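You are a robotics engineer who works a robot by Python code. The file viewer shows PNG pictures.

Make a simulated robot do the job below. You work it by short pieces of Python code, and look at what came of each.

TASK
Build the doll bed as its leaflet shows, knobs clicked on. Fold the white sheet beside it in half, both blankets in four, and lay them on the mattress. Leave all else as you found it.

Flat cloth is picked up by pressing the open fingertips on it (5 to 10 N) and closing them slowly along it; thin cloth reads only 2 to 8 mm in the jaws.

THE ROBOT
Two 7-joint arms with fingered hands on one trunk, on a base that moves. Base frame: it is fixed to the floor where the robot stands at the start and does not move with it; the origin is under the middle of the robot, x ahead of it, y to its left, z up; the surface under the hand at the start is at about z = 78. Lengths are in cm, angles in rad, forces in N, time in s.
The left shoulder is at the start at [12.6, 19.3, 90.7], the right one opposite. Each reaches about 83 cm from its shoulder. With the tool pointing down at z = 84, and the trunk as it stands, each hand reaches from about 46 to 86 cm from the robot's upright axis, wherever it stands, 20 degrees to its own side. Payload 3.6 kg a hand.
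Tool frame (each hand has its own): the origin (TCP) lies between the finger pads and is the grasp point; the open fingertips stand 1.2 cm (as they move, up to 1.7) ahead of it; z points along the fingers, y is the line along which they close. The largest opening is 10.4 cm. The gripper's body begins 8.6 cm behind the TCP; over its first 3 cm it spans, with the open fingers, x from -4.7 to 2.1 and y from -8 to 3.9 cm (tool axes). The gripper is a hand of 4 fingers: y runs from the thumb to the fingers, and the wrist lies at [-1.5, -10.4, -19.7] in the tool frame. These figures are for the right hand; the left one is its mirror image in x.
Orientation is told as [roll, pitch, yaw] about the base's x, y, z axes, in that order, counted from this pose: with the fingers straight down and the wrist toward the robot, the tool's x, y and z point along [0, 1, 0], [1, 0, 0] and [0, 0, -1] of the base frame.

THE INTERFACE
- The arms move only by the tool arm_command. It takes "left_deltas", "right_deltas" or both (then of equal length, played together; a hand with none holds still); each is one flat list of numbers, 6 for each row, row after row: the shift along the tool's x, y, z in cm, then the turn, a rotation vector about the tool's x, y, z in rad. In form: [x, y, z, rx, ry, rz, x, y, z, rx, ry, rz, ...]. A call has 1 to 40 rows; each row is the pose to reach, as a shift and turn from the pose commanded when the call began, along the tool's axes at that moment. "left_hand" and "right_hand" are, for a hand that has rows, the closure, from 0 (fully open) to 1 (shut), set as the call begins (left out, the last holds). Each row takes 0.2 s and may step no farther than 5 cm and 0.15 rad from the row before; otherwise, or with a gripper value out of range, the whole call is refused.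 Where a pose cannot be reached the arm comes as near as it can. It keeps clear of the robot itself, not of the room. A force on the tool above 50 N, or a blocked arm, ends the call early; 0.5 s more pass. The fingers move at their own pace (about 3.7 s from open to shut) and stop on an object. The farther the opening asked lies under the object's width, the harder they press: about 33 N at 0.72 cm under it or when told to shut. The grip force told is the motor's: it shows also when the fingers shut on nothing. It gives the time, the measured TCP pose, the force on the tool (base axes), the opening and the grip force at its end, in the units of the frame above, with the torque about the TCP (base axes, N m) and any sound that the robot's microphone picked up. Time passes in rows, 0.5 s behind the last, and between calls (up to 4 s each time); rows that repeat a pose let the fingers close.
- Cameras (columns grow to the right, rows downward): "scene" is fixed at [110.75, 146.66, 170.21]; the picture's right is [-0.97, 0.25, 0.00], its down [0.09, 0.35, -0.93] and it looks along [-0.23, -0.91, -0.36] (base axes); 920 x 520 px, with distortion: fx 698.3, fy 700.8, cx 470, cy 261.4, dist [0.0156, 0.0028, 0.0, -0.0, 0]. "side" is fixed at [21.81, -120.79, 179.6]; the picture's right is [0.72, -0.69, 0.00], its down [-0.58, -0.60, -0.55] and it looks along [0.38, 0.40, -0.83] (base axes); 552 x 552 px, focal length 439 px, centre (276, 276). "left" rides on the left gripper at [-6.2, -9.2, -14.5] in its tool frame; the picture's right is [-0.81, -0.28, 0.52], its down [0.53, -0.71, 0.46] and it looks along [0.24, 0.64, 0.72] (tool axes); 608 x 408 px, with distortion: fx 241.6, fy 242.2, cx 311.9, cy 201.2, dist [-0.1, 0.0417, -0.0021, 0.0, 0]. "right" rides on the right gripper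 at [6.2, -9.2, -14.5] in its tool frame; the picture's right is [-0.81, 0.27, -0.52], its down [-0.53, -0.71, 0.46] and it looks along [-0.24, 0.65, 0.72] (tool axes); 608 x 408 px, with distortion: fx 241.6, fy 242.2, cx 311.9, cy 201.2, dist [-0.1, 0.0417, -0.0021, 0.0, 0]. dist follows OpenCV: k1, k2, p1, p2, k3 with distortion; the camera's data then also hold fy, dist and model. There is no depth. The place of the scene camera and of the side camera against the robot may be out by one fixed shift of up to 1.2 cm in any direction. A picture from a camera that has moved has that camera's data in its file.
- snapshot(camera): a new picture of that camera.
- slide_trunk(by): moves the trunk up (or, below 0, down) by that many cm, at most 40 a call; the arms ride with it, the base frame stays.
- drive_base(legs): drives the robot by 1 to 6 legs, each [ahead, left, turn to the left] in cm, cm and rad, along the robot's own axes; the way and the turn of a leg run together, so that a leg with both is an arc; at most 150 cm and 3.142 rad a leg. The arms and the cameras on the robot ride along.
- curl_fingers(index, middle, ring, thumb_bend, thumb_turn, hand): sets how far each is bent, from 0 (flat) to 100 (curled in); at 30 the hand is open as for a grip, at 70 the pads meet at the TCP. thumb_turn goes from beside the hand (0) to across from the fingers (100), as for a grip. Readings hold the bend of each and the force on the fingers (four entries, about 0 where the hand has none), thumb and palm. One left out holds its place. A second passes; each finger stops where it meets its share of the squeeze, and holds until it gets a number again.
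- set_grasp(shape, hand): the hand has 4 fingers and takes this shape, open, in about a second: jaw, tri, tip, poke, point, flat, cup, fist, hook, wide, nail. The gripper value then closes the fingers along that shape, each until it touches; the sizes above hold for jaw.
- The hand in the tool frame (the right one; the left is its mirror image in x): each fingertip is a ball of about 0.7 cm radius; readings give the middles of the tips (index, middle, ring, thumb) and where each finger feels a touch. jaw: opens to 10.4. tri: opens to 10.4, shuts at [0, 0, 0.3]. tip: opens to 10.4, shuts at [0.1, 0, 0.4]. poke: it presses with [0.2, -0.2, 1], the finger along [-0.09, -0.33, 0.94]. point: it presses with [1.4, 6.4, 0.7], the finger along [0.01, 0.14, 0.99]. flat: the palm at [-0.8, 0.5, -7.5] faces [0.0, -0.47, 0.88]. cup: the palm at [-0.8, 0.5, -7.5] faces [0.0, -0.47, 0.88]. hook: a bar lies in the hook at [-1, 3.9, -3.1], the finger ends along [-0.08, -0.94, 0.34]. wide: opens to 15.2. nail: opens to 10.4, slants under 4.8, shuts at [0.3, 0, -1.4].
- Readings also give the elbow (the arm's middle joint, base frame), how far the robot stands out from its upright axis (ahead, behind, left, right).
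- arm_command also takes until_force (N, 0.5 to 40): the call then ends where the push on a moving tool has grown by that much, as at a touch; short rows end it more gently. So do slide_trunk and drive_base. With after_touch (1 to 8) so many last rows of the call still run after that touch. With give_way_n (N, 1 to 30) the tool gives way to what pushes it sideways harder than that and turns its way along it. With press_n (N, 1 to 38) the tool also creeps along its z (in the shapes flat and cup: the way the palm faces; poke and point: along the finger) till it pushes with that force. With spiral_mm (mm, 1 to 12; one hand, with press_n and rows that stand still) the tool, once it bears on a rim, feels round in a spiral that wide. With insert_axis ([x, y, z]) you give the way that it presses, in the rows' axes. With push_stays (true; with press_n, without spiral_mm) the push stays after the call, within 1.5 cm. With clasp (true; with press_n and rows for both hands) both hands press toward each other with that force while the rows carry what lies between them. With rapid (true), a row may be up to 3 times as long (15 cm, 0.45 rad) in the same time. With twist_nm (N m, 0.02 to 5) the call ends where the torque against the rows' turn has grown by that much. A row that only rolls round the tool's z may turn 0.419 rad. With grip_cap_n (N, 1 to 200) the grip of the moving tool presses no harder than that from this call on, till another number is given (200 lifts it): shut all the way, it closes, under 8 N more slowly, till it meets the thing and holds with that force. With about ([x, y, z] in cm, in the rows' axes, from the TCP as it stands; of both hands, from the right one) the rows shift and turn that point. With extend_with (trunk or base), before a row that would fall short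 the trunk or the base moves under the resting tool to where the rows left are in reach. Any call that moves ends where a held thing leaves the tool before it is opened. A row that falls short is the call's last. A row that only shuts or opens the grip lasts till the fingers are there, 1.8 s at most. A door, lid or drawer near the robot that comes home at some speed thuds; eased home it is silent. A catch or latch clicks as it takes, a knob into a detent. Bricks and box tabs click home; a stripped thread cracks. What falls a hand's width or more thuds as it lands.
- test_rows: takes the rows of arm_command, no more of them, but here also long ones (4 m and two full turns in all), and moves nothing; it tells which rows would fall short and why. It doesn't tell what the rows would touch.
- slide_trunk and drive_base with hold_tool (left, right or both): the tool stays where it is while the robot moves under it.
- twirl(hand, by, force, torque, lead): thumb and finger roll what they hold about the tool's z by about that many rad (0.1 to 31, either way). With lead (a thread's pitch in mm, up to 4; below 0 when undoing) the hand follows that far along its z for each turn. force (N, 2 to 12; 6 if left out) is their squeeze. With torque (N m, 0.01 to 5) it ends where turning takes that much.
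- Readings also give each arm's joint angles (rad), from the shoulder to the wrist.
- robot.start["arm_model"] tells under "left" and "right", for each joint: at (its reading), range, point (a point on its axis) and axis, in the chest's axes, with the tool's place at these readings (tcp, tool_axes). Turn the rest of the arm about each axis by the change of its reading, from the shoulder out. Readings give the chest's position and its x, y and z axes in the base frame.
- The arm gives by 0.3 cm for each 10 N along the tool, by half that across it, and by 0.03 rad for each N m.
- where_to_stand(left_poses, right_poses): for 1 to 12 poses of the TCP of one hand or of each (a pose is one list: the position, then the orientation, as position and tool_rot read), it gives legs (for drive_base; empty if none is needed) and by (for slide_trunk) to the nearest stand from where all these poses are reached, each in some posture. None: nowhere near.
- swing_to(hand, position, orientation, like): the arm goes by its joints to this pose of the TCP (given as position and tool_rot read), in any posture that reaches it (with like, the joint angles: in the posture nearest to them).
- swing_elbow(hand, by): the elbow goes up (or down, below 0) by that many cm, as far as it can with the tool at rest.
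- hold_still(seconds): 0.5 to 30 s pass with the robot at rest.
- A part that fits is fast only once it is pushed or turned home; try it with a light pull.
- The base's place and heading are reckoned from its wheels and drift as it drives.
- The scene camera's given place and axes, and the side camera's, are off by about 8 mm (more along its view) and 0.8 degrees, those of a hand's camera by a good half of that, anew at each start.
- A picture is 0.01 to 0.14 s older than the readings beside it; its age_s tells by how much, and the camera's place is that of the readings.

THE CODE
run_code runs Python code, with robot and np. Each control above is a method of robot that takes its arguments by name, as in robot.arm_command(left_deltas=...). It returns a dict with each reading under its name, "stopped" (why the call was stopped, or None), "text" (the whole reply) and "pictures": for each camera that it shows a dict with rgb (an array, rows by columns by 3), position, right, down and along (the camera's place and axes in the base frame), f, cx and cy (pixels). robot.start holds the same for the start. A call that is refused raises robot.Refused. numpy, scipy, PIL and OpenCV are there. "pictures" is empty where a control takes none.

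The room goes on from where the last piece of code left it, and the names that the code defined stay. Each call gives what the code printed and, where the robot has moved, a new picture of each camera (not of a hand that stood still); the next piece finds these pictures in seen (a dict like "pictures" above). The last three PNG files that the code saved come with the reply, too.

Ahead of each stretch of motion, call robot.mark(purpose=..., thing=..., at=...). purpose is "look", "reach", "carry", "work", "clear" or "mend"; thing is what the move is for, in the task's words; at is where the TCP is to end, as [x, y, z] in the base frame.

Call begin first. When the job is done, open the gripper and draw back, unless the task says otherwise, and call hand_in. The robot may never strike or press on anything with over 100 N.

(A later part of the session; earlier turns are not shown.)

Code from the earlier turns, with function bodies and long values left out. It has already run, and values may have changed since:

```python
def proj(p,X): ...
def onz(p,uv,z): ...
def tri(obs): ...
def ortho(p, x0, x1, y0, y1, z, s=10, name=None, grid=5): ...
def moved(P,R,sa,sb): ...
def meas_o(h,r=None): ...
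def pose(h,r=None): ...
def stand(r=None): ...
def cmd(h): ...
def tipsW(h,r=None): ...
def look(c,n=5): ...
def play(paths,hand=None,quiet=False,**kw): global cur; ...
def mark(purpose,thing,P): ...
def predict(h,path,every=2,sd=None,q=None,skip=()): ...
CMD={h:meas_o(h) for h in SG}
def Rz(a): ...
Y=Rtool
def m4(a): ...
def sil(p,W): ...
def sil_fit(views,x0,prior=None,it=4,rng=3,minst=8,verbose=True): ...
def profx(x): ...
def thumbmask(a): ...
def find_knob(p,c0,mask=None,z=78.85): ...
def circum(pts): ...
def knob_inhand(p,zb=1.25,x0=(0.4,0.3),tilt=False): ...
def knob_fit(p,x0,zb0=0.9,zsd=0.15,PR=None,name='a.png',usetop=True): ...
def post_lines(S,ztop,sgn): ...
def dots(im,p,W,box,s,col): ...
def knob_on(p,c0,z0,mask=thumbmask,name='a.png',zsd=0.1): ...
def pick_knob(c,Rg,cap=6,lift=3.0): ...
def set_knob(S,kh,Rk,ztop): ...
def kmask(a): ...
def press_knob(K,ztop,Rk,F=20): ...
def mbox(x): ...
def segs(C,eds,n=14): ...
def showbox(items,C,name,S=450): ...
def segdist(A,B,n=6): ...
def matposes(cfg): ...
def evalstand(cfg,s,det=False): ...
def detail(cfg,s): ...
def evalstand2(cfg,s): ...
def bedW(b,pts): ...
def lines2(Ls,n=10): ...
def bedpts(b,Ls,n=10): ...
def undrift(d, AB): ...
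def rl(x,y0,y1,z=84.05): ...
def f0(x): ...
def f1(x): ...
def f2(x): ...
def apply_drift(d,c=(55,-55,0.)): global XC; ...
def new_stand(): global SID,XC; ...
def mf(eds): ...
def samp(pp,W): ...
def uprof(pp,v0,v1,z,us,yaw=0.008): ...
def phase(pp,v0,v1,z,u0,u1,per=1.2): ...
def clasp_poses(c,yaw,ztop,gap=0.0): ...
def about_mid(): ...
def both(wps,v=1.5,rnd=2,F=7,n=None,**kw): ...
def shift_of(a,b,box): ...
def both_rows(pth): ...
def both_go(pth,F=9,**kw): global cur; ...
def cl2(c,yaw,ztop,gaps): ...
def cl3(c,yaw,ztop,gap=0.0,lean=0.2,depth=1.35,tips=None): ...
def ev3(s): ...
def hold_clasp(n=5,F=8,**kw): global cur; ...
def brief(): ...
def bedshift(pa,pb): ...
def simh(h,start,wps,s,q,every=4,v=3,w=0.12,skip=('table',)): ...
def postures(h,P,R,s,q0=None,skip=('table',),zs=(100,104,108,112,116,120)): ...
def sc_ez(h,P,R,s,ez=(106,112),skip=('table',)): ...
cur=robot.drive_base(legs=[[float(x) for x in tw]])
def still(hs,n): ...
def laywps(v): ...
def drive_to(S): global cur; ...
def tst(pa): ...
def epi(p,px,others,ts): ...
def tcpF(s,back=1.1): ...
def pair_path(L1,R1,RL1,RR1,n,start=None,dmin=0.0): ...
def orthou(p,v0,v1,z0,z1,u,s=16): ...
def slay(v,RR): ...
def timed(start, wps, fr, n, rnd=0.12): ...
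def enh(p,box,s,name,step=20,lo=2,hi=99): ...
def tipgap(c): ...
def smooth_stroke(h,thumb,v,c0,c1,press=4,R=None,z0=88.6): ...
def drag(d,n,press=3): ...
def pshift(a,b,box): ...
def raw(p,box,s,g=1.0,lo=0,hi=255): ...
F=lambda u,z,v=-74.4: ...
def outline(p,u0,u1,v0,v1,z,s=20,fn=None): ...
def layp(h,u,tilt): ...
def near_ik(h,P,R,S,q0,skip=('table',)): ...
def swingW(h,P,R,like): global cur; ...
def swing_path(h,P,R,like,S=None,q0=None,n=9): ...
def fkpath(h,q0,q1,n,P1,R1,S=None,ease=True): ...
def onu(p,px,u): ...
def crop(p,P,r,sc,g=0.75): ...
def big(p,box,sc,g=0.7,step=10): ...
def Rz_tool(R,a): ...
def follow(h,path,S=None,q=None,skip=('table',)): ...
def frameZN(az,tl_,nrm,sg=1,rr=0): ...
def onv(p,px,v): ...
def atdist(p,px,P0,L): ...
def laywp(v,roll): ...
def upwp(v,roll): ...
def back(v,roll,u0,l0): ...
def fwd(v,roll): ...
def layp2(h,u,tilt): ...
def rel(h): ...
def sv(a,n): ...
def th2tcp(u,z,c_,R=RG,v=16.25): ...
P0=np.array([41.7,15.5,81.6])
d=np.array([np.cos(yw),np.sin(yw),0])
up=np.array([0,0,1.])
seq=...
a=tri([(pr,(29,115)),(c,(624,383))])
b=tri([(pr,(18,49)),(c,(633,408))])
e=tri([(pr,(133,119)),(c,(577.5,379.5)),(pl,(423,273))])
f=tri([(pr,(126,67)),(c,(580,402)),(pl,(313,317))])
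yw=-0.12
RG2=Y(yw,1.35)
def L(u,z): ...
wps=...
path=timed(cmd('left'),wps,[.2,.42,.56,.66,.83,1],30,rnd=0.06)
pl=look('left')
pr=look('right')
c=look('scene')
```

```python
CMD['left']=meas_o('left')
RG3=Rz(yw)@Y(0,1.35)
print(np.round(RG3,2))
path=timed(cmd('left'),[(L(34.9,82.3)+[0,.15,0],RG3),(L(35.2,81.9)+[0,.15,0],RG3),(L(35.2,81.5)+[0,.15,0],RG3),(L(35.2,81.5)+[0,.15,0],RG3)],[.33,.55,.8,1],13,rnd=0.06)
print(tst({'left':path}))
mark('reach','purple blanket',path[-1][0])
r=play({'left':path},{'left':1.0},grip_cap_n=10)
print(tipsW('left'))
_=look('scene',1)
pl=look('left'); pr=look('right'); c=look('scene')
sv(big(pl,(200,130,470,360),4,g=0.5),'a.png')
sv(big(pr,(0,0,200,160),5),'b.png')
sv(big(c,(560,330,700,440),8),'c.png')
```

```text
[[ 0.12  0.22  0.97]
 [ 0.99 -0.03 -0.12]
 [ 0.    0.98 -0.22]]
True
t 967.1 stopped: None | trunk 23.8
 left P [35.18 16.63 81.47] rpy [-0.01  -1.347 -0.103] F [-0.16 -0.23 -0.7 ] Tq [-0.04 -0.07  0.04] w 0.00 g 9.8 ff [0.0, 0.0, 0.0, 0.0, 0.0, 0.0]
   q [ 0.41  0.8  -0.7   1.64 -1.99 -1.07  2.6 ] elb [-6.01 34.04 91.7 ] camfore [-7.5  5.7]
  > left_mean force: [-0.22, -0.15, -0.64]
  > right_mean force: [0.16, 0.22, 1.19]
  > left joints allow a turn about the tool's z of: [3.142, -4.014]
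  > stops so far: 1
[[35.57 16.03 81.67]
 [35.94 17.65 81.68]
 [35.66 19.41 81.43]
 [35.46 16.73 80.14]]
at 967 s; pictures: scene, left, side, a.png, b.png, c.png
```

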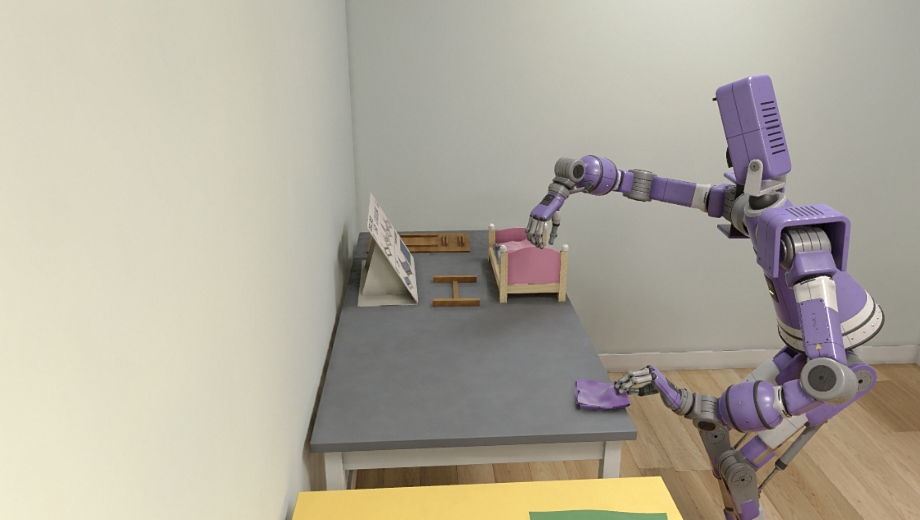

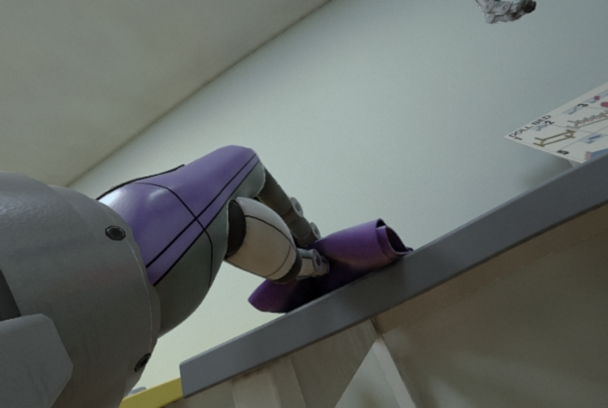

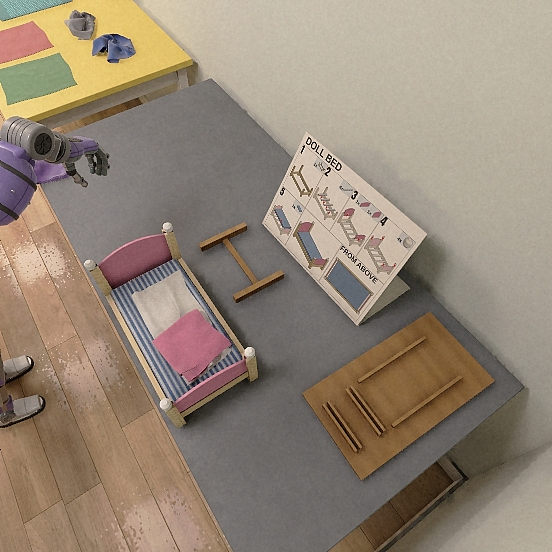

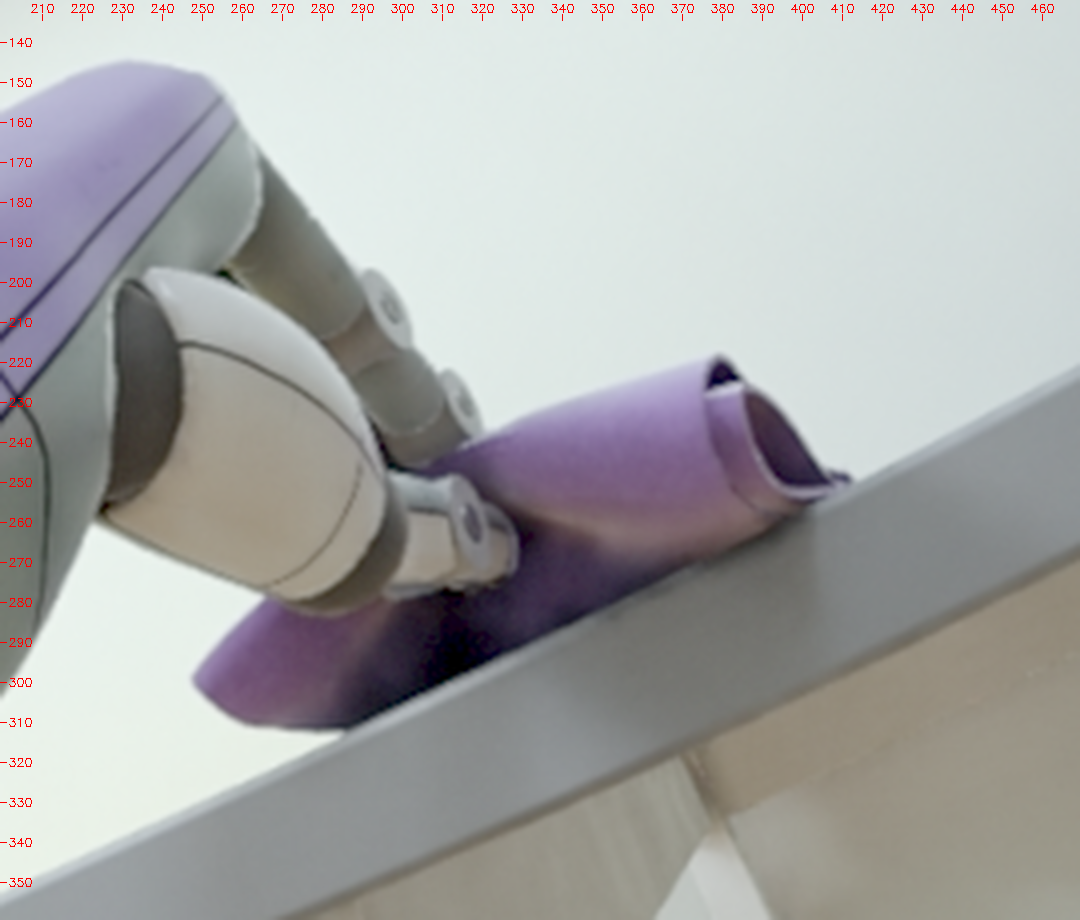

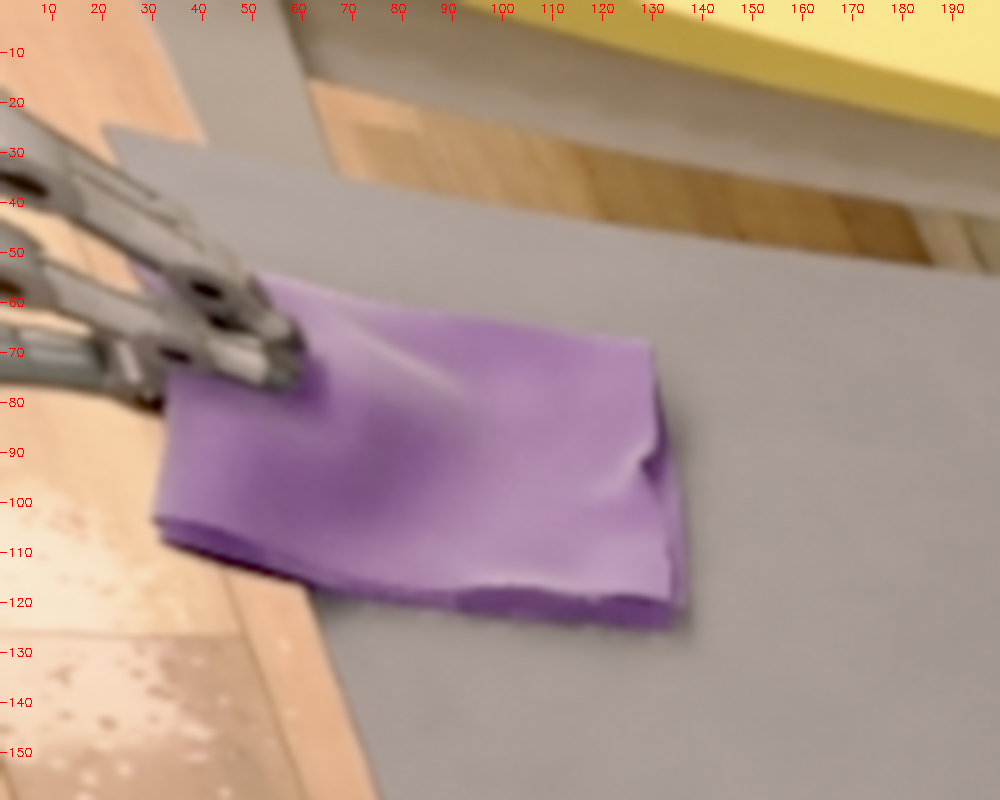

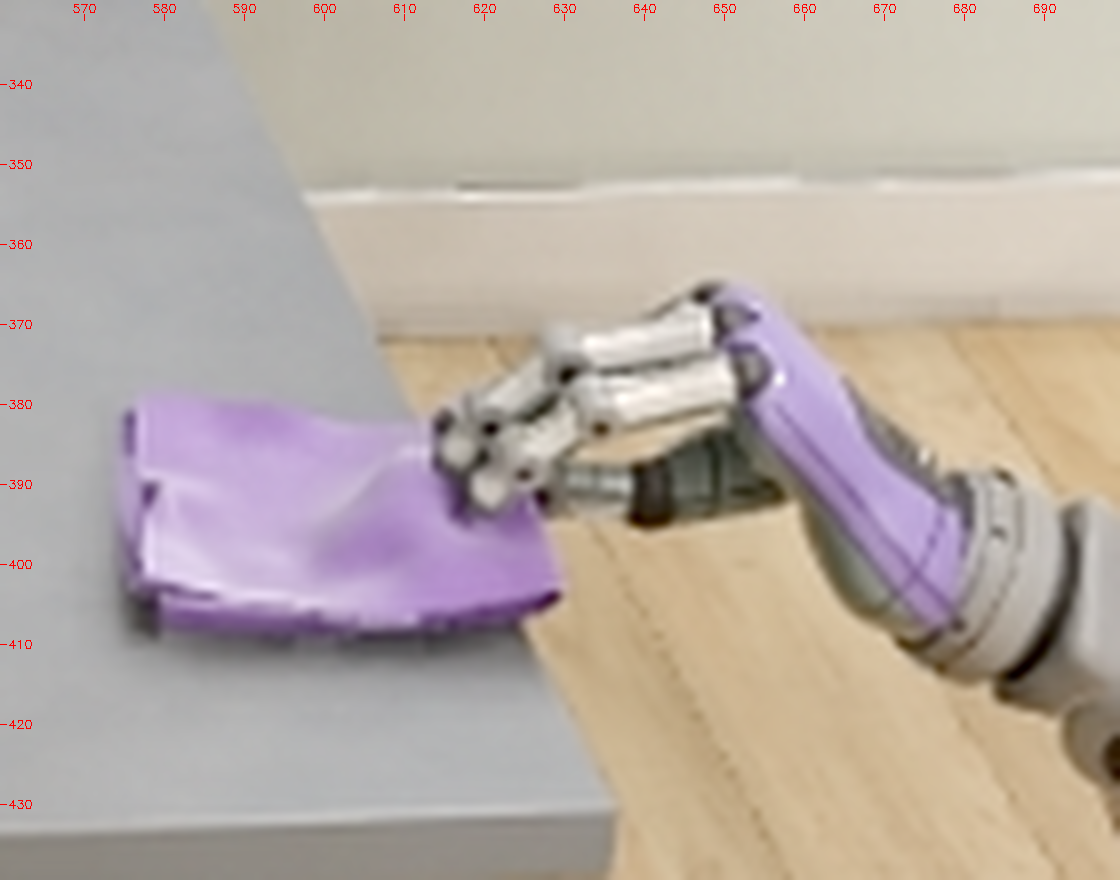

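```python
vb=-54.7
S_bed=(-16,-45.2,-0.22,23.9)
Pc,Rc=moved(np.array([51,vb+1,111.5]),Y(0,0.95),S_bed,stand())
print(Pc,np.round(Rc,2))
wps=[(np.array([37.8,16.3,89.5]),Rz(-0.1)@Y(0,1.17)),(np.array([44,(16.3+Pc[1])/2,101]),Rz(0.02)@Y(0,1.02)),(Pc,Rc)]
path=timed(cmd('left'),wps,[.38,.7,1],24,rnd=0.15)
print(tst({'left':path}))
q=predict('left',path,every=4,skip=('table',))
print('right at bed',moved(*pose('right'),stand(),S_bed)[0])
lay=[(np.array([56,vb,101]),Y(0,1.0)),(np.array([55,vb,97.8]),Y(0,1.0)),(np.array([49.5,vb,93.6]),Y(0,1.03)),(np.array([44.6,vb,89.8]),Y(0,1.05)),(np.array([39,vb,91.5]),Y(0,1.05)),(np.array([38.5,vb,98]),Y(0,1.05))]
try:
    simh('left',(np.array([51,vb+1,111.5]),Y(0,0.95)),lay,S_bed,q,every=3)
except Exception as e:
    import traceback; traceback.print_exc()
```

```text
[ 51.79  -3.66 111.5 ] [[-0.16  0.57  0.8 ]
 [ 0.99  0.09  0.13]
 [ 0.    0.81 -0.58]]
True
0 [35.26 16.56 81.67] [ 0.4   0.8  -0.7   1.63 -1.98 -1.05  2.61] elb [-6.18 33.8  91.88] room 54.9 self 12.5 dq 0.01 cam [-7.5  5.8]
4 [36.35 16.45 85.05] [ 0.36  0.87 -0.61  1.82 -1.8  -0.9   2.45] elb [-6.62 35.4  93.43] room 54.5 self 13.4 dq 0.06 cam [-8.3  4.6]
8 [37.77 16.02 89.18] [ 0.36  0.93 -0.51  2.01 -1.49 -0.76  2.17] elb [-6.29 36.69 94.9 ] room 53.6 self 14.2 dq 0.10 cam [-8.9  3.3]
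12 [41.04 11.08 95.51] [ 0.63  0.85 -0.6   2.18 -0.9  -0.85  1.54] elb [-0.87 34.57 93.64] room 47.2 self 13.1 dq 0.16 cam [-9.1  2.7]
16 [ 44.99   5.08 102.28] [ 1.01  0.63 -0.74  2.17 -0.55 -1.14  1.13] elb [ 8.4  28.6  93.37] room 39.4 self 10.7 dq 0.09 cam [-7.6  5.6]
20 [ 49.87  -1.21 108.91] [ 1.31  0.32 -0.79  1.94 -0.48 -1.34  0.95] elb [16.46 19.3  96.23] room 32.9 self 7.9 dq 0.08 cam [-6.   7.3]
23 [ 51.79  -3.66 111.5 ] [ 1.41  0.2  -0.78  1.8  -0.49 -1.38  0.9 ] elb [18.55 15.34 98.16] room 31.2 self 6.8 dq 0.02 cam [-5.6  7.6]
right at bed [ 43.   -74.97 104.01]
0 [ 52.24 -53.95 108.9 ] [ 1.37  0.2  -0.79  1.75 -0.55 -1.3   0.97] elb [ 20.53 -29.31  97.09] room 7.2 self 6.8 dq 0.08 cam [-6.3  7.1]
3 [ 55.96 -54.69 101.09] [ 1.28  0.18 -0.82  1.5  -0.75 -1.08  1.2 ] elb [ 18.8  -29.76  94.87] room 2.9 self 6.3 dq 0.09 cam [-8.  5.]
6 [ 50.84 -54.7   94.62] [ 1.08  0.19 -0.86  1.59 -0.96 -1.1   1.31] elb [ 14.46 -28.52  90.57] room 4.8 self 5.4 dq 0.07 cam [-8.5  4.3]
9 [ 43.84 -54.7   90.03] [ 0.92  0.22 -0.97  1.7  -1.14 -1.2   1.41] elb [ 10.32 -26.69  87.78] room 5.0 self 4.7 dq 0.06 cam [-8.6  3.9]
12 [ 38.72 -54.7   95.11] [ 0.87  0.21 -0.97  1.96 -1.12 -1.31  1.19] elb [  8.79 -26.74  86.97] room 9.8 self 4.2 dq 0.10 cam [-7.4  5.9]
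13 [ 38.5 -54.7  98. ] [ 0.89  0.19 -0.94  2.02 -1.08 -1.33  1.08] elb [  9.28 -27.59  87.19] room 10.4 self 4.1 dq 0.10 cam [-6.9  6.5]
at 967 s; pictures: scene, side
```

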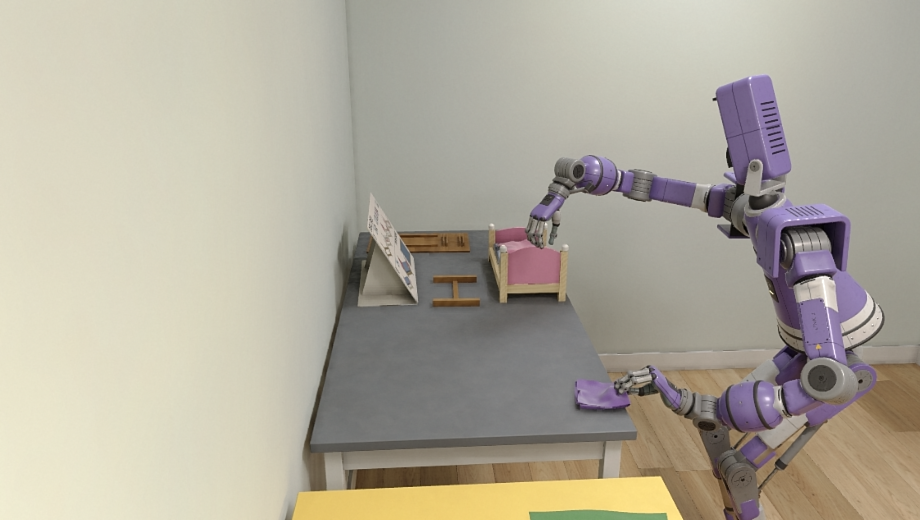

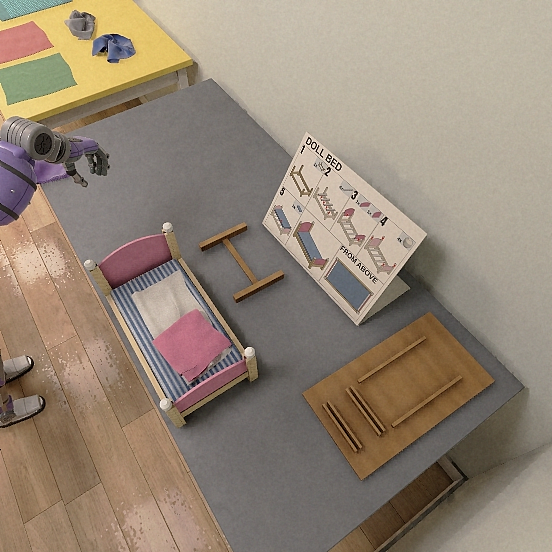

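```python
import io, contextlib
q0=np.array(cur['left_joint_angles']) if 'left_joint_angles' in cur else None
def evalS(S):
    Pc,Rc=moved(np.array([51,vb+1,111.5]),Y(0,0.95),S,stand())
    wps=[(np.array([37.8,16.3,89.5]),Rz(-0.1)@Y(0,1.17)),(np.array([44,(16.3+Pc[1])/2,101]),Rz(0.02)@Y(0,1.02)),(Pc,Rc)]
    path=timed(cmd('left'),wps,[.38,.7,1],24,rnd=0.15)
    buf=io.StringIO()
    with contextlib.redirect_stdout(buf):
        q=predict('left',path,every=4,skip=('table',))
    buf=io.StringIO()
    with contextlib.redirect_stdout(buf):
        simh('left',(np.array([51,vb+1,111.5]),Y(0,0.95)),lay,S,q,every=1)
    import re
    t=buf.getvalue()
    rm=[float(x) for x in re.findall(r'room (-?[\d.]+)',t)]; sf=[float(x) for x in re.findall(r'self (-?[\d.]+)',t)]
    Pr=moved(*pose('right'),stand(),S)[0]
    return np.round(Pc,1),min(rm),min(sf),np.round(Pr,1)
for S in [(-16,-45.2,-0.22,23.9),(-16,-49,-0.22,23.9),(-16,-53,-0.22,23.9),(-16,-57,-0.22,23.9),(-16,-53,-0.12,23.9),(-16,-57,-0.12,23.9),(-16,-61,-0.06,23.9),(-16,-57,-0.06,23.9),(-19,-55,-0.12,23.9)]:
    print(S,evalS(S))
```

```text
(-16, -45.2, -0.22, 23.9) (array([ 51.8,  -3.7, 111.5]), 2.6, 4.1, array([ 43., -75., 104.]))
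(-16, -49, -0.22, 23.9) (array([ 51.2,   0.1, 111.5]), 2.7, 5.6, array([ 43. , -78.8, 104. ]))
(-16, -53, -0.22, 23.9) (array([ 50.5,   4. , 111.5]), 2.8, 7.0, array([ 43. , -82.8, 104. ]))
(-16, -57, -0.22, 23.9) (array([ 49.9,   8. , 111.5]), 2.9, 8.7, array([ 43. , -86.8, 104. ]))
(-16, -53, -0.12, 23.9) (array([ 51.2,  -2.6, 111.5]), 3.2, 5.5, array([ 45.7, -76.7, 104. ]))
(-16, -57, -0.12, 23.9) (array([ 51. ,   1.4, 111.5]), 3.3, 7.2, array([ 45.7, -80.7, 104. ]))
(-16, -61, -0.06, 23.9) (array([ 51.3,   1.4, 111.5]), 3.7, 7.9, array([ 47., -81., 104.]))
(-16, -57, -0.06, 23.9) (array([ 51.3,  -2.6, 111.5]), 3.5, 6.3, array([ 47., -77., 104.]))
(-19, -55, -0.12, 23.9) (array([ 54.1,  -0.4, 111.5]), 3.7, 6.5, array([ 42.7, -78.7, 104. ]))
at 967 s; pictures: none, as the robot has not moved
```

```python
S_bed=(-16,-59,-0.06,23.9)
Pc,Rc=moved(np.array([51,vb+1,111.5]),Y(0,0.95),S_bed,stand())
wps=[(np.array([38.2,16.2,89.0]),Rz(-0.11)@Y(0,1.17)),(np.array([44,(16.3+Pc[1])/2+1.5,101]),Rz(-0.06)@Y(0,1.02)),(Pc,Rc)]
path=timed(cmd('left'),wps,[.4,.72,1],24,rnd=0.15)
print(Pc,tst({'left':path}))
mark('carry','purple blanket',Pc)
r=play({'left':path})
_=look('scene',1)
pl=look('left'); pr=look('right'); c=look('scene')
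sv(big(pl,(200,130,520,408),3,g=0.5),'a.png')
sv(crop(c,Pc-[0,0,5],45,10),'c.png')
```

```text
[ 51.28  -0.65 111.5 ] True
t 972.3 stopped: None | trunk 23.9
 left P [ 51.21  -0.62 111.52] rpy [ 0.003 -0.95   0.   ] F [-0.12  0.08 -1.  ] Tq [-0.02 -0.1  -0.01] w 0.00 g 10.0 ff [0.0, 0.0, 0.0, 0.0, 0.0, 0.0]
   q [ 1.43  0.42 -0.76  1.97 -0.26 -1.26  0.92] elb [18.05 22.36 98.7 ] camfore [-6.1  7.2]
  > left joints allow a turn about the tool's z of: [4.538, -2.094]
  > stops so far: 1
at 973 s; pictures: scene, left, side, a.png, c.png
```

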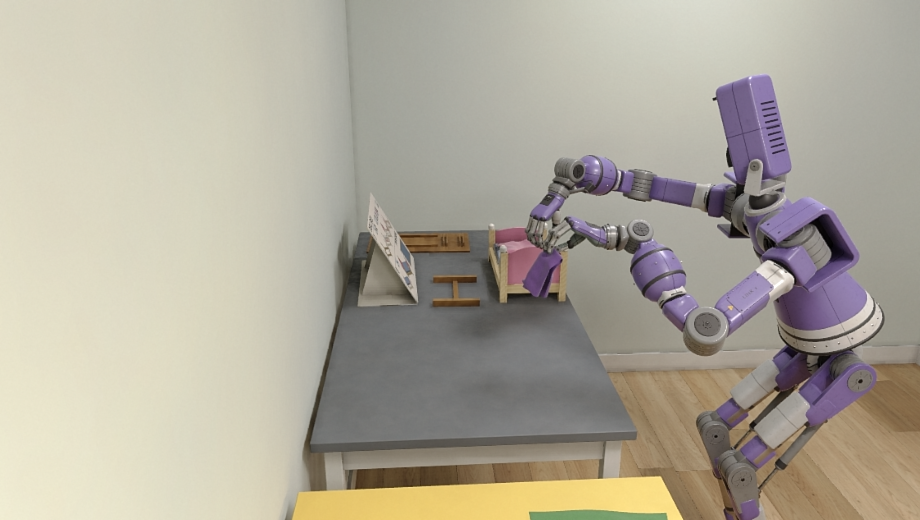

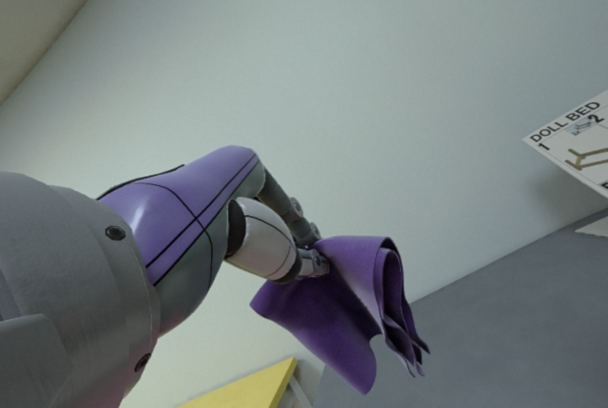

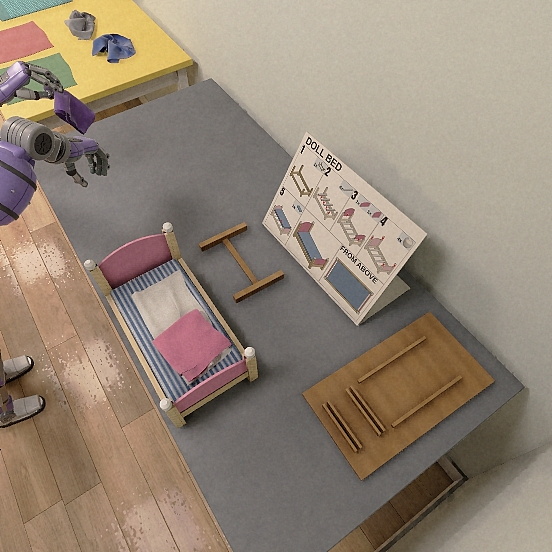

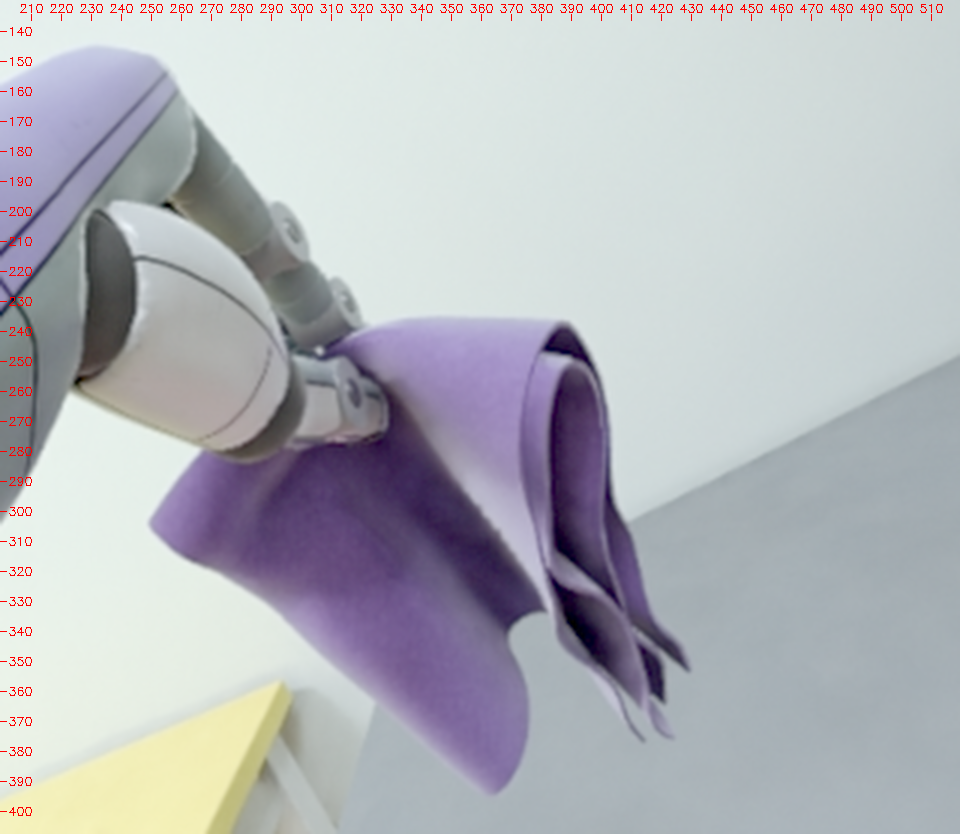

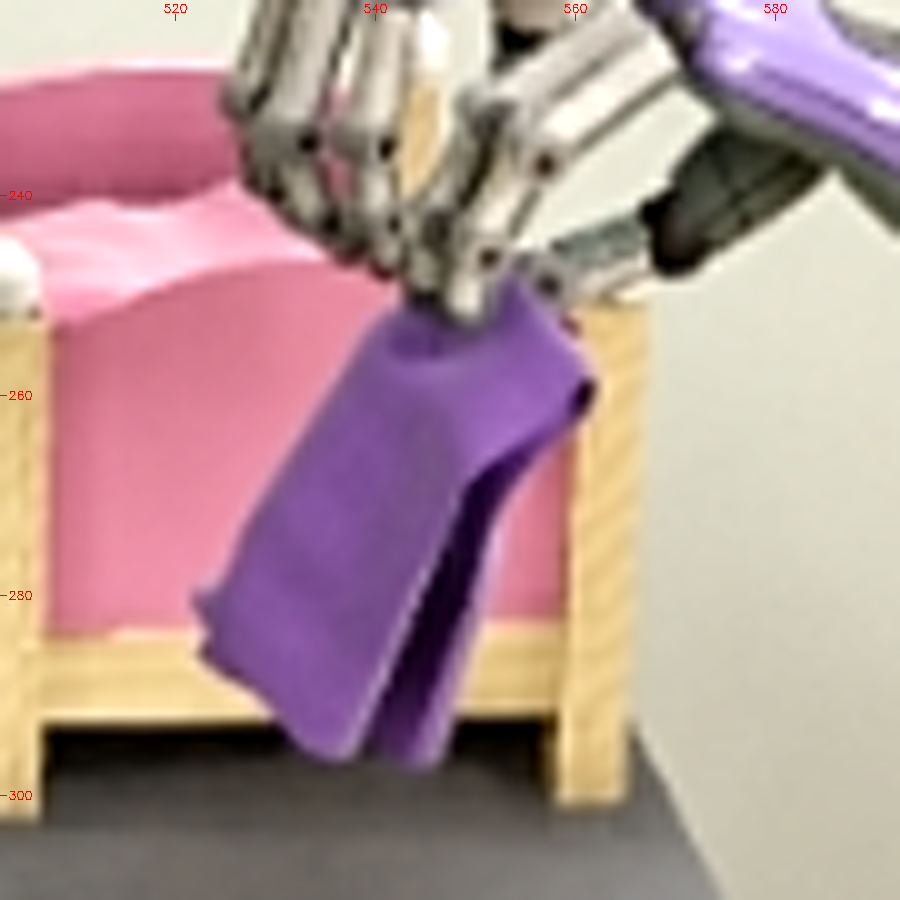

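```python
print(tri([(pl,(365,394)),(c,(544,297))]))
print(tri([(pl,(250,304)),(c,(562,259))]))
print(tri([(pl,(429,353)),(c,(522,280))]))
print(tri([(pl,(414,376)),(c,(532,291))]))
sv(big(pr,(0,0,320,260),3),'b.png')
```

```text
(array([52.25,  2.34, 98.99]), [array([ 0.2, -3.1]), array([0.6, 0.6])])
(array([ 48.91,   5.09, 110.41]), [array([-0.1,  0.6]), array([-0.1, -0.2])])
(array([55.96, -4.18, 99.58]), [array([ -2.9, -23.9]), array([4.3, 5.9])])
(array([54.19, -1.9 , 98.32]), [array([ -0.8, -12.3]), array([2.3, 2.6])])
at 973 s; pictures: b.png
```

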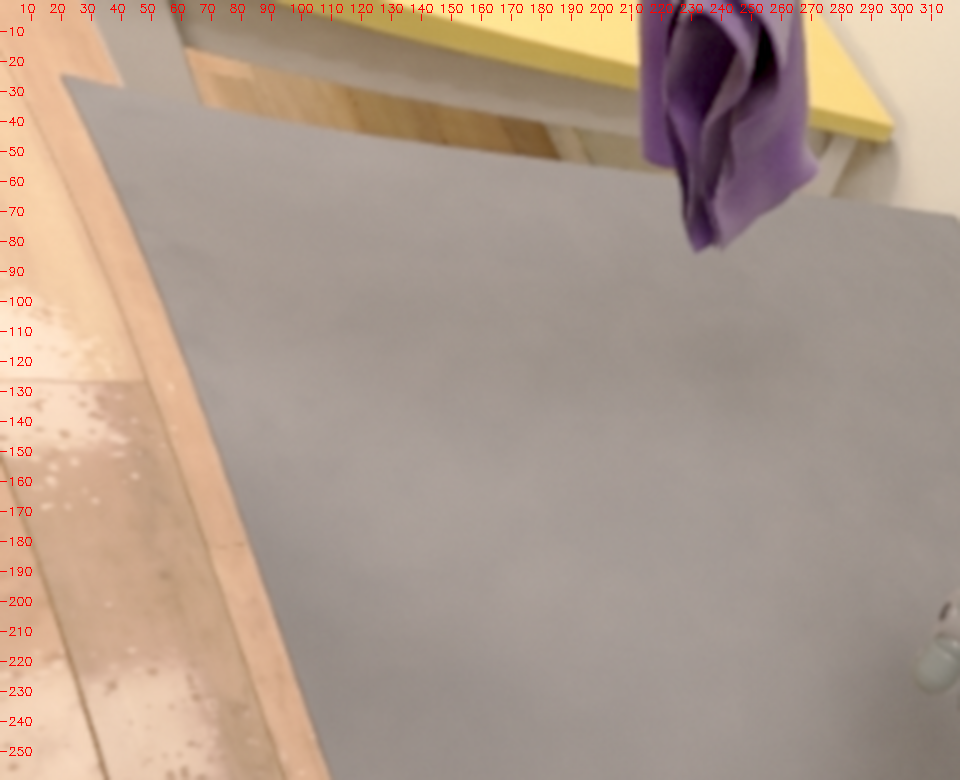

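```python
t1=tri([(pl,(414,376)),(pr,(232,84))]); t2=tri([(pl,(365,394)),(pr,(216,55))]); print(t1,t2)
if min(t1[0][2],t2[0][2])>98:
    mark('carry','purple blanket',[51,vb+1,111.5])
    r=drive_to(S_bed)
    print(stand(),pose('left')[0],pose('right')[0])
    _=look('scene',1)
    pl=look('left'); pr=look('right'); c=look('scene'); sd=look('side')
    sv(enh(pr) if False else pr['rgb'],'b.png')
```

```text
(array([53.04, -1.74, 97.93]), [array([1.9, 2.2]), array([ 0.8, -1.2])]) (array([52.13,  2.43, 98.77]), [array([0.5, 0.7]), array([ 0.2, -0.4])])
at 973 s; pictures: none, as the robot has not moved
```

```python
mark('carry','purple blanket',[51,vb+1,111.5])
r=drive_to(S_bed)
print(stand(),pose('left')[0],pose('right')[0])
_=look('scene',1)
pl=look('left'); pr=look('right'); c=look('scene'); sd=look('side')
sv(pr['rgb'],'b.png')
```

```text
twist [  2.78 -52.76  -0.  ]
t 977.9 stopped: None | trunk 23.9
 left P [ 51.33 -53.82 111.51] rpy [ 0.003 -0.951  0.004] F [-0.11 -0.53 -0.6 ] Tq [-0.   -0.04  0.07] w 0.00 g 10.0 ff [0.0, 0.1, 0.0, 0.0, 0.1, 0.1]
   q [ 1.43  0.42 -0.76  1.97 -0.26 -1.26  0.92] elb [ 17.98 -30.99  98.7 ] camfore [-6.1  7.2]
 right P [ 47.51 -79.17 103.97] rpy [0.    0.    0.651] F [-0.36  0.34  1.1 ] Tq [-0.08  0.01 -0.06] w 3.03 g 0.1 ff [0.1, 0.1, 0.0, 0.0, 0.0, 0.0]
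   q [ 2.08  0.73 -1.27  1.36  1.56 -1.22 -0.09] elb [ 15.1 -99.  115.7] camfore [0.9 9.4]
  > stops so far: 1
[-15.38 -59.27  -0.05  23.92]
(np.float64(-15.38508687821286), np.float64(-59.27052971949368), np.float64(-0.05170151885436544), 23.919999999999987) [ 51.33 -53.82 111.51] [ 47.51 -79.17 103.97]
at 979 s; pictures: scene, right, left, side, b.png
```

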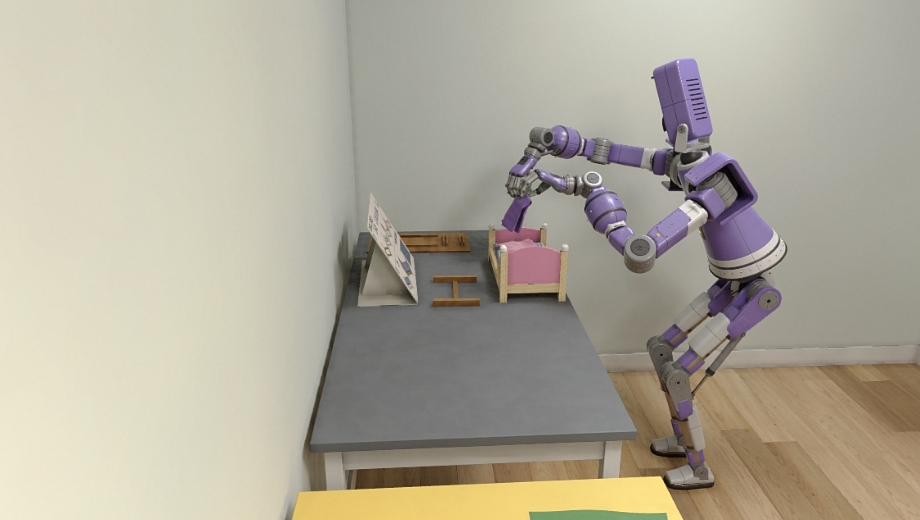

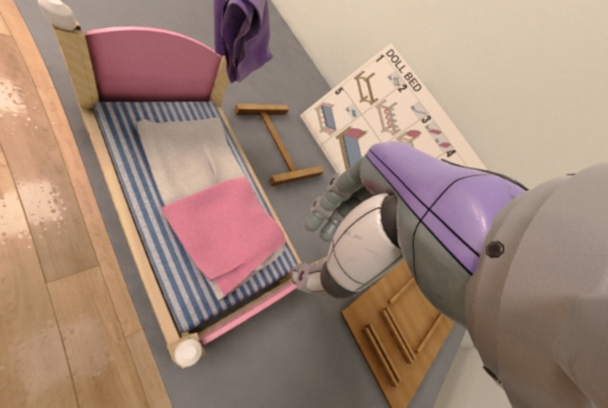

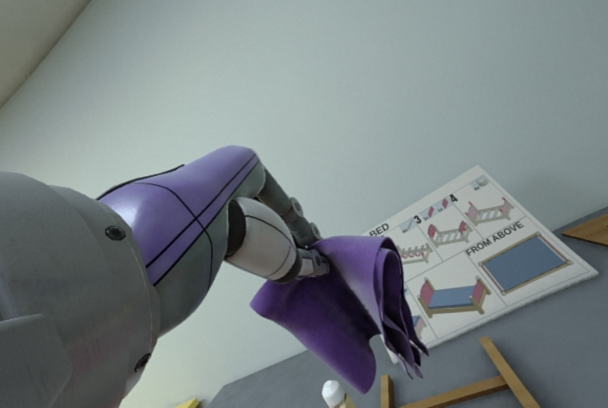

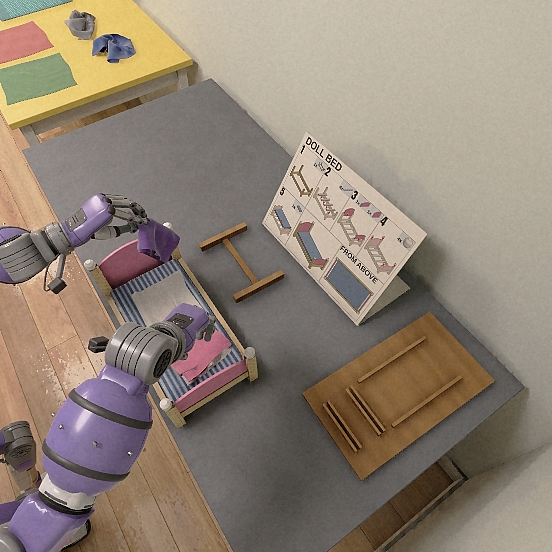

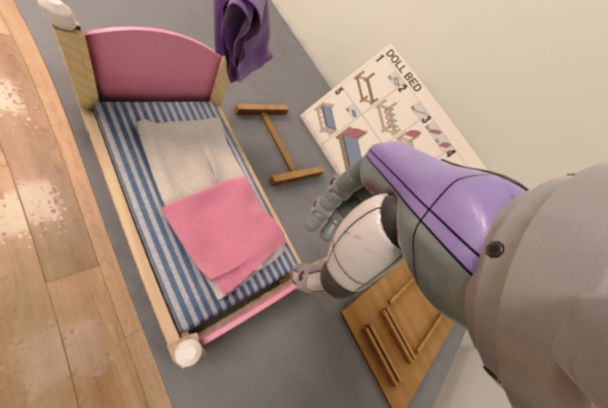

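```python
print('posts pred right',proj(pr,np.array([[37.66,-43.54,97.4],[37.66,-81,92.9]])),'left',proj(pl,np.array([[57.54,-43.52,97.4]])))
print('near short knob',onz(pr,[(187,353)],92.6),'near tall',onz(pr,[(54,8)],97.0),'far tall (left)',onz(pl,[(333,386)],97.2))
print('mattress corners',onz(pr,[(97,102),(213,102),(182,333)],85.65))
print('sheet',onz(pr,[(137,121),(220,118)],86.0),'pink',onz(pr,[(163,208),(247,177),(285,243),(224,295)],86.8))
sv(ortho(pr,32,64,-86,-38,86.0,s=20),'a.png')
sv(big(pr,(30,0,310,200),4),'b.png')
```

```text
posts pred right [[ 41.29 -15.12]
 [175.42 346.55]] left [[318.22 386.11]]
near short knob [[ 38.3 -82.   92.6]] near tall [[ 37.78 -45.74  97.  ]] far tall (left) [[ 57.  -45.5  97.2]]
mattress corners [[ 39.12 -46.46  85.65]
 [ 56.54 -46.16  85.65]
 [ 39.16 -80.43  85.65]]
sheet [[ 43.03 -50.39  86.  ]
 [ 56.19 -50.38  86.  ]] pink [[ 42.06 -65.42  86.8 ]
 [ 55.4  -63.54  86.8 ]
 [ 56.22 -75.94  86.8 ]
 [ 44.78 -78.78  86.8 ]]
at 979 s; pictures: a.png, b.png
```

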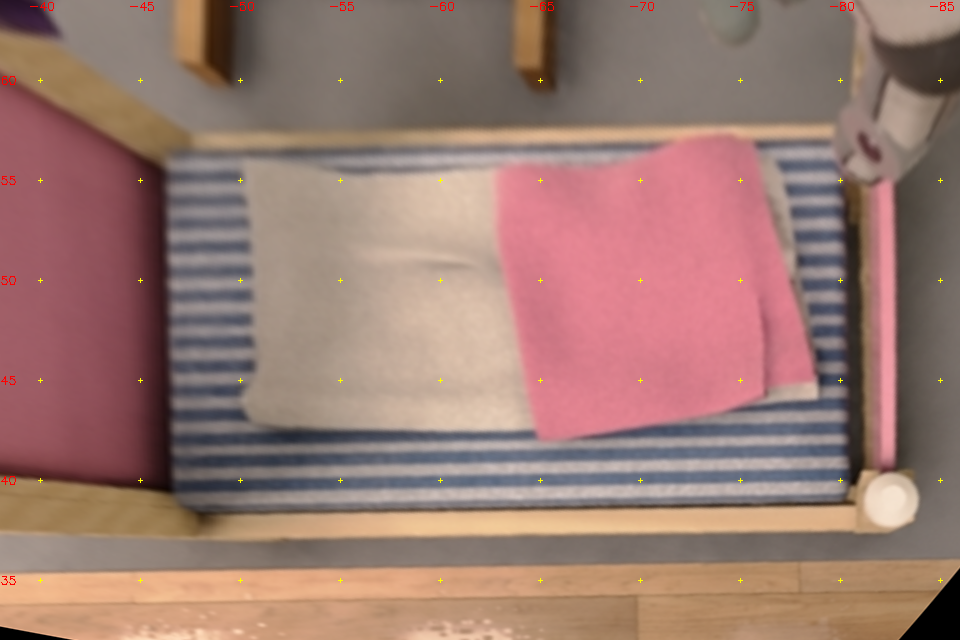

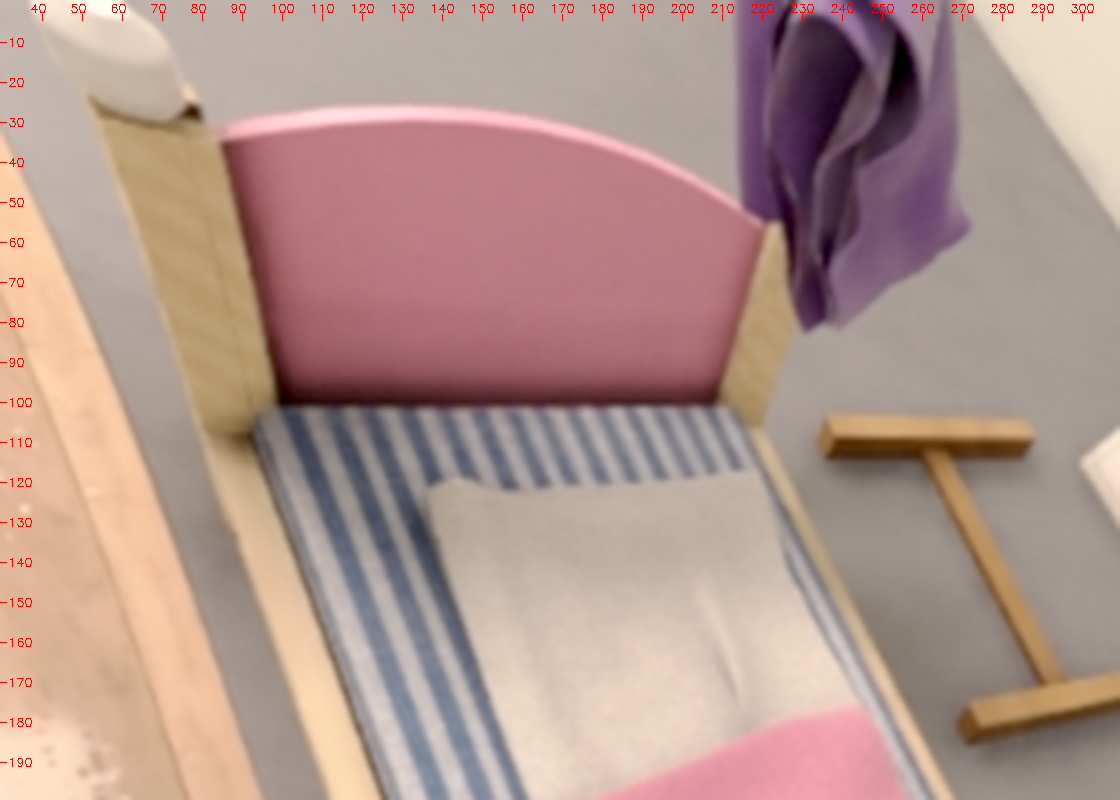

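```python
p0=pose('left')[0].copy()
apply_drift([-0.2,1.4,0])
print(p0,pose('left')[0])
pl=look('left'); pr=look('right')
print('near short knob',onz(pr,[(187,353)],92.6),'far tall (left)',onz(pl,[(333,386)],97.2))
print('mattress corners',onz(pr,[(97,102),(213,102),(182,333)],85.65))
print('hand in scene', proj(c,tipsW('left')))
sv(crop(c,pose('left')[0]-[0,0,5],45,10),'c.png')
```

```text
[ 51.33 -53.82 111.51] [ 51.13 -52.42 111.51]
near short knob [[ 38.1 -80.6  92.6]] far tall (left) [[ 56.8 -44.1  97.2]]
mattress corners [[ 38.92 -45.06  85.65]
 [ 56.34 -44.76  85.65]
 [ 38.96 -79.03  85.65]]
hand in scene [[518.43 193.12]
 [518.42 194.4 ]
 [521.47 195.44]
 [520.85 197.46]]
at 979 s; pictures: c.png
```

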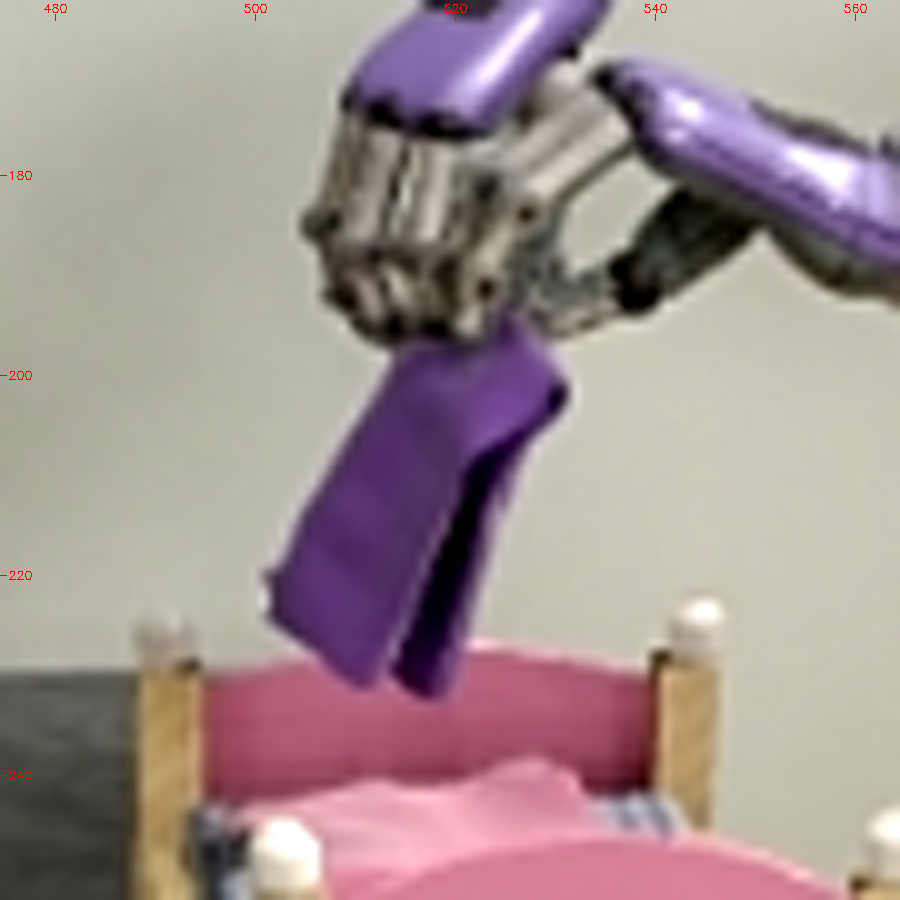

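```python
CMD['left']=meas_o('left')
vb=-55.0
wps=[(np.array([55.2,vb,102.0]),Y(0,0.2))]
path=timed(cmd('left'),wps,[1],15)
print(tst({'left':path}))
q=predict('left',path,every=3,skip=('table',))
lay=[(np.array([54.5,vb,97.6]),Y(0,0.3)),(np.array([49.5,vb,94.0]),Y(0,0.7)),(np.array([44.2,vb,89.8]),Y(0,1.05)),(np.array([38.8,vb,91.5]),Y(0,1.05)),(np.array([38.3,vb,98]),Y(0,1.05))]
simh('left',wps[0],lay,stand(),q,every=2)
print(pose('right')[0], tipsW('right'))
```

```text
True
0 [ 51.22 -52.48 111.31] [ 1.4   0.41 -0.76  1.94 -0.25 -1.25  0.91] elb [ 17.48 -29.8   98.92] room 10.2 self 8.9 dq 0.03 cam [-6.1  7.2]
3 [ 52.09 -53.03 109.28] [ 1.46  0.37 -0.76  1.86 -0.09 -1.33  0.86] elb [ 18.58 -30.79 100.19] room 10.2 self 8.6 dq 0.05 cam [-5.5  7.7]
6 [ 53.01 -53.61 107.12] [ 1.52  0.34 -0.76  1.74  0.06 -1.4   0.82] elb [ 19.71 -32.01 101.69] room 10.2 self 8.2 dq 0.05 cam [-5.   8.1]
9 [ 53.94 -54.2  104.95] [ 1.59  0.29 -0.76  1.59  0.2  -1.45  0.77] elb [ 20.77 -33.5  103.33] room 9.9 self 7.7 dq 0.05 cam [-4.4  8.4]
12 [ 54.86 -54.79 102.79] [ 1.65  0.23 -0.76  1.4   0.32 -1.47  0.71] elb [ 21.75 -35.37 105.16] room 9.8 self 7.0 dq 0.07 cam [-3.9  8.6]
14 [ 55.2 -55.  102. ] [ 1.68  0.2  -0.76  1.31  0.36 -1.48  0.69] elb [ 22.08 -36.2  105.91] room 9.9 self 6.7 dq 0.02 cam [-3.7  8.7]
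0 [ 54.74 -55.    99.09] [ 1.58  0.24 -0.78  1.41  0.27 -1.42  0.74] elb [ 20.87 -35.17 102.92] room 7.8 self 7.2 dq 0.10 cam [-4.3  8.4]
2 [ 52.3  -55.    96.02] [ 1.39  0.34 -0.86  1.67  0.03 -1.32  0.92] elb [ 17.73 -32.02  98.22] room 5.5 self 8.1 dq 0.14 cam [-5.9  7.4]
4 [ 49.33 -55.    93.86] [ 1.22  0.42 -0.95  1.83 -0.33 -1.21  1.13] elb [ 13.99 -29.62  94.53] room 5.8 self 8.5 dq 0.19 cam [-7.4  5.9]
6 [ 45.75 -55.    91.03] [ 1.06  0.47 -1.06  1.87 -0.79 -1.14  1.4 ] elb [  9.91 -28.15  91.54] room 5.7 self 8.5 dq 0.24 cam [-8.7  3.8]
8 [ 41.02 -55.    90.8 ] [ 0.95  0.5  -1.12  1.96 -1.01 -1.21  1.48] elb [  7.1  -27.03  90.19] room 7.5 self 8.5 dq 0.11 cam [-8.8  3.5]
10 [ 38.53 -55.    95.06] [ 0.97  0.52 -1.11  2.14 -0.94 -1.3   1.34] elb [  7.45 -26.4   90.71] room 10.1 self 8.9 dq 0.08 cam [-8.1  4.9]
11 [ 38.3 -55.   98. ] [ 1.02  0.52 -1.1   2.21 -0.86 -1.35  1.26] elb [  8.7  -26.45  91.52] room 10.8 self 9.0 dq 0.08 cam [-7.7  5.6]
[ 47.31 -77.77 103.97] [[ 48.71 -75.95 103.55]
 [ 49.72 -77.31 103.51]
 [ 50.76 -78.65 103.95]
 [ 45.55 -79.1  103.68]]
at 979 s; pictures: scene, side
```

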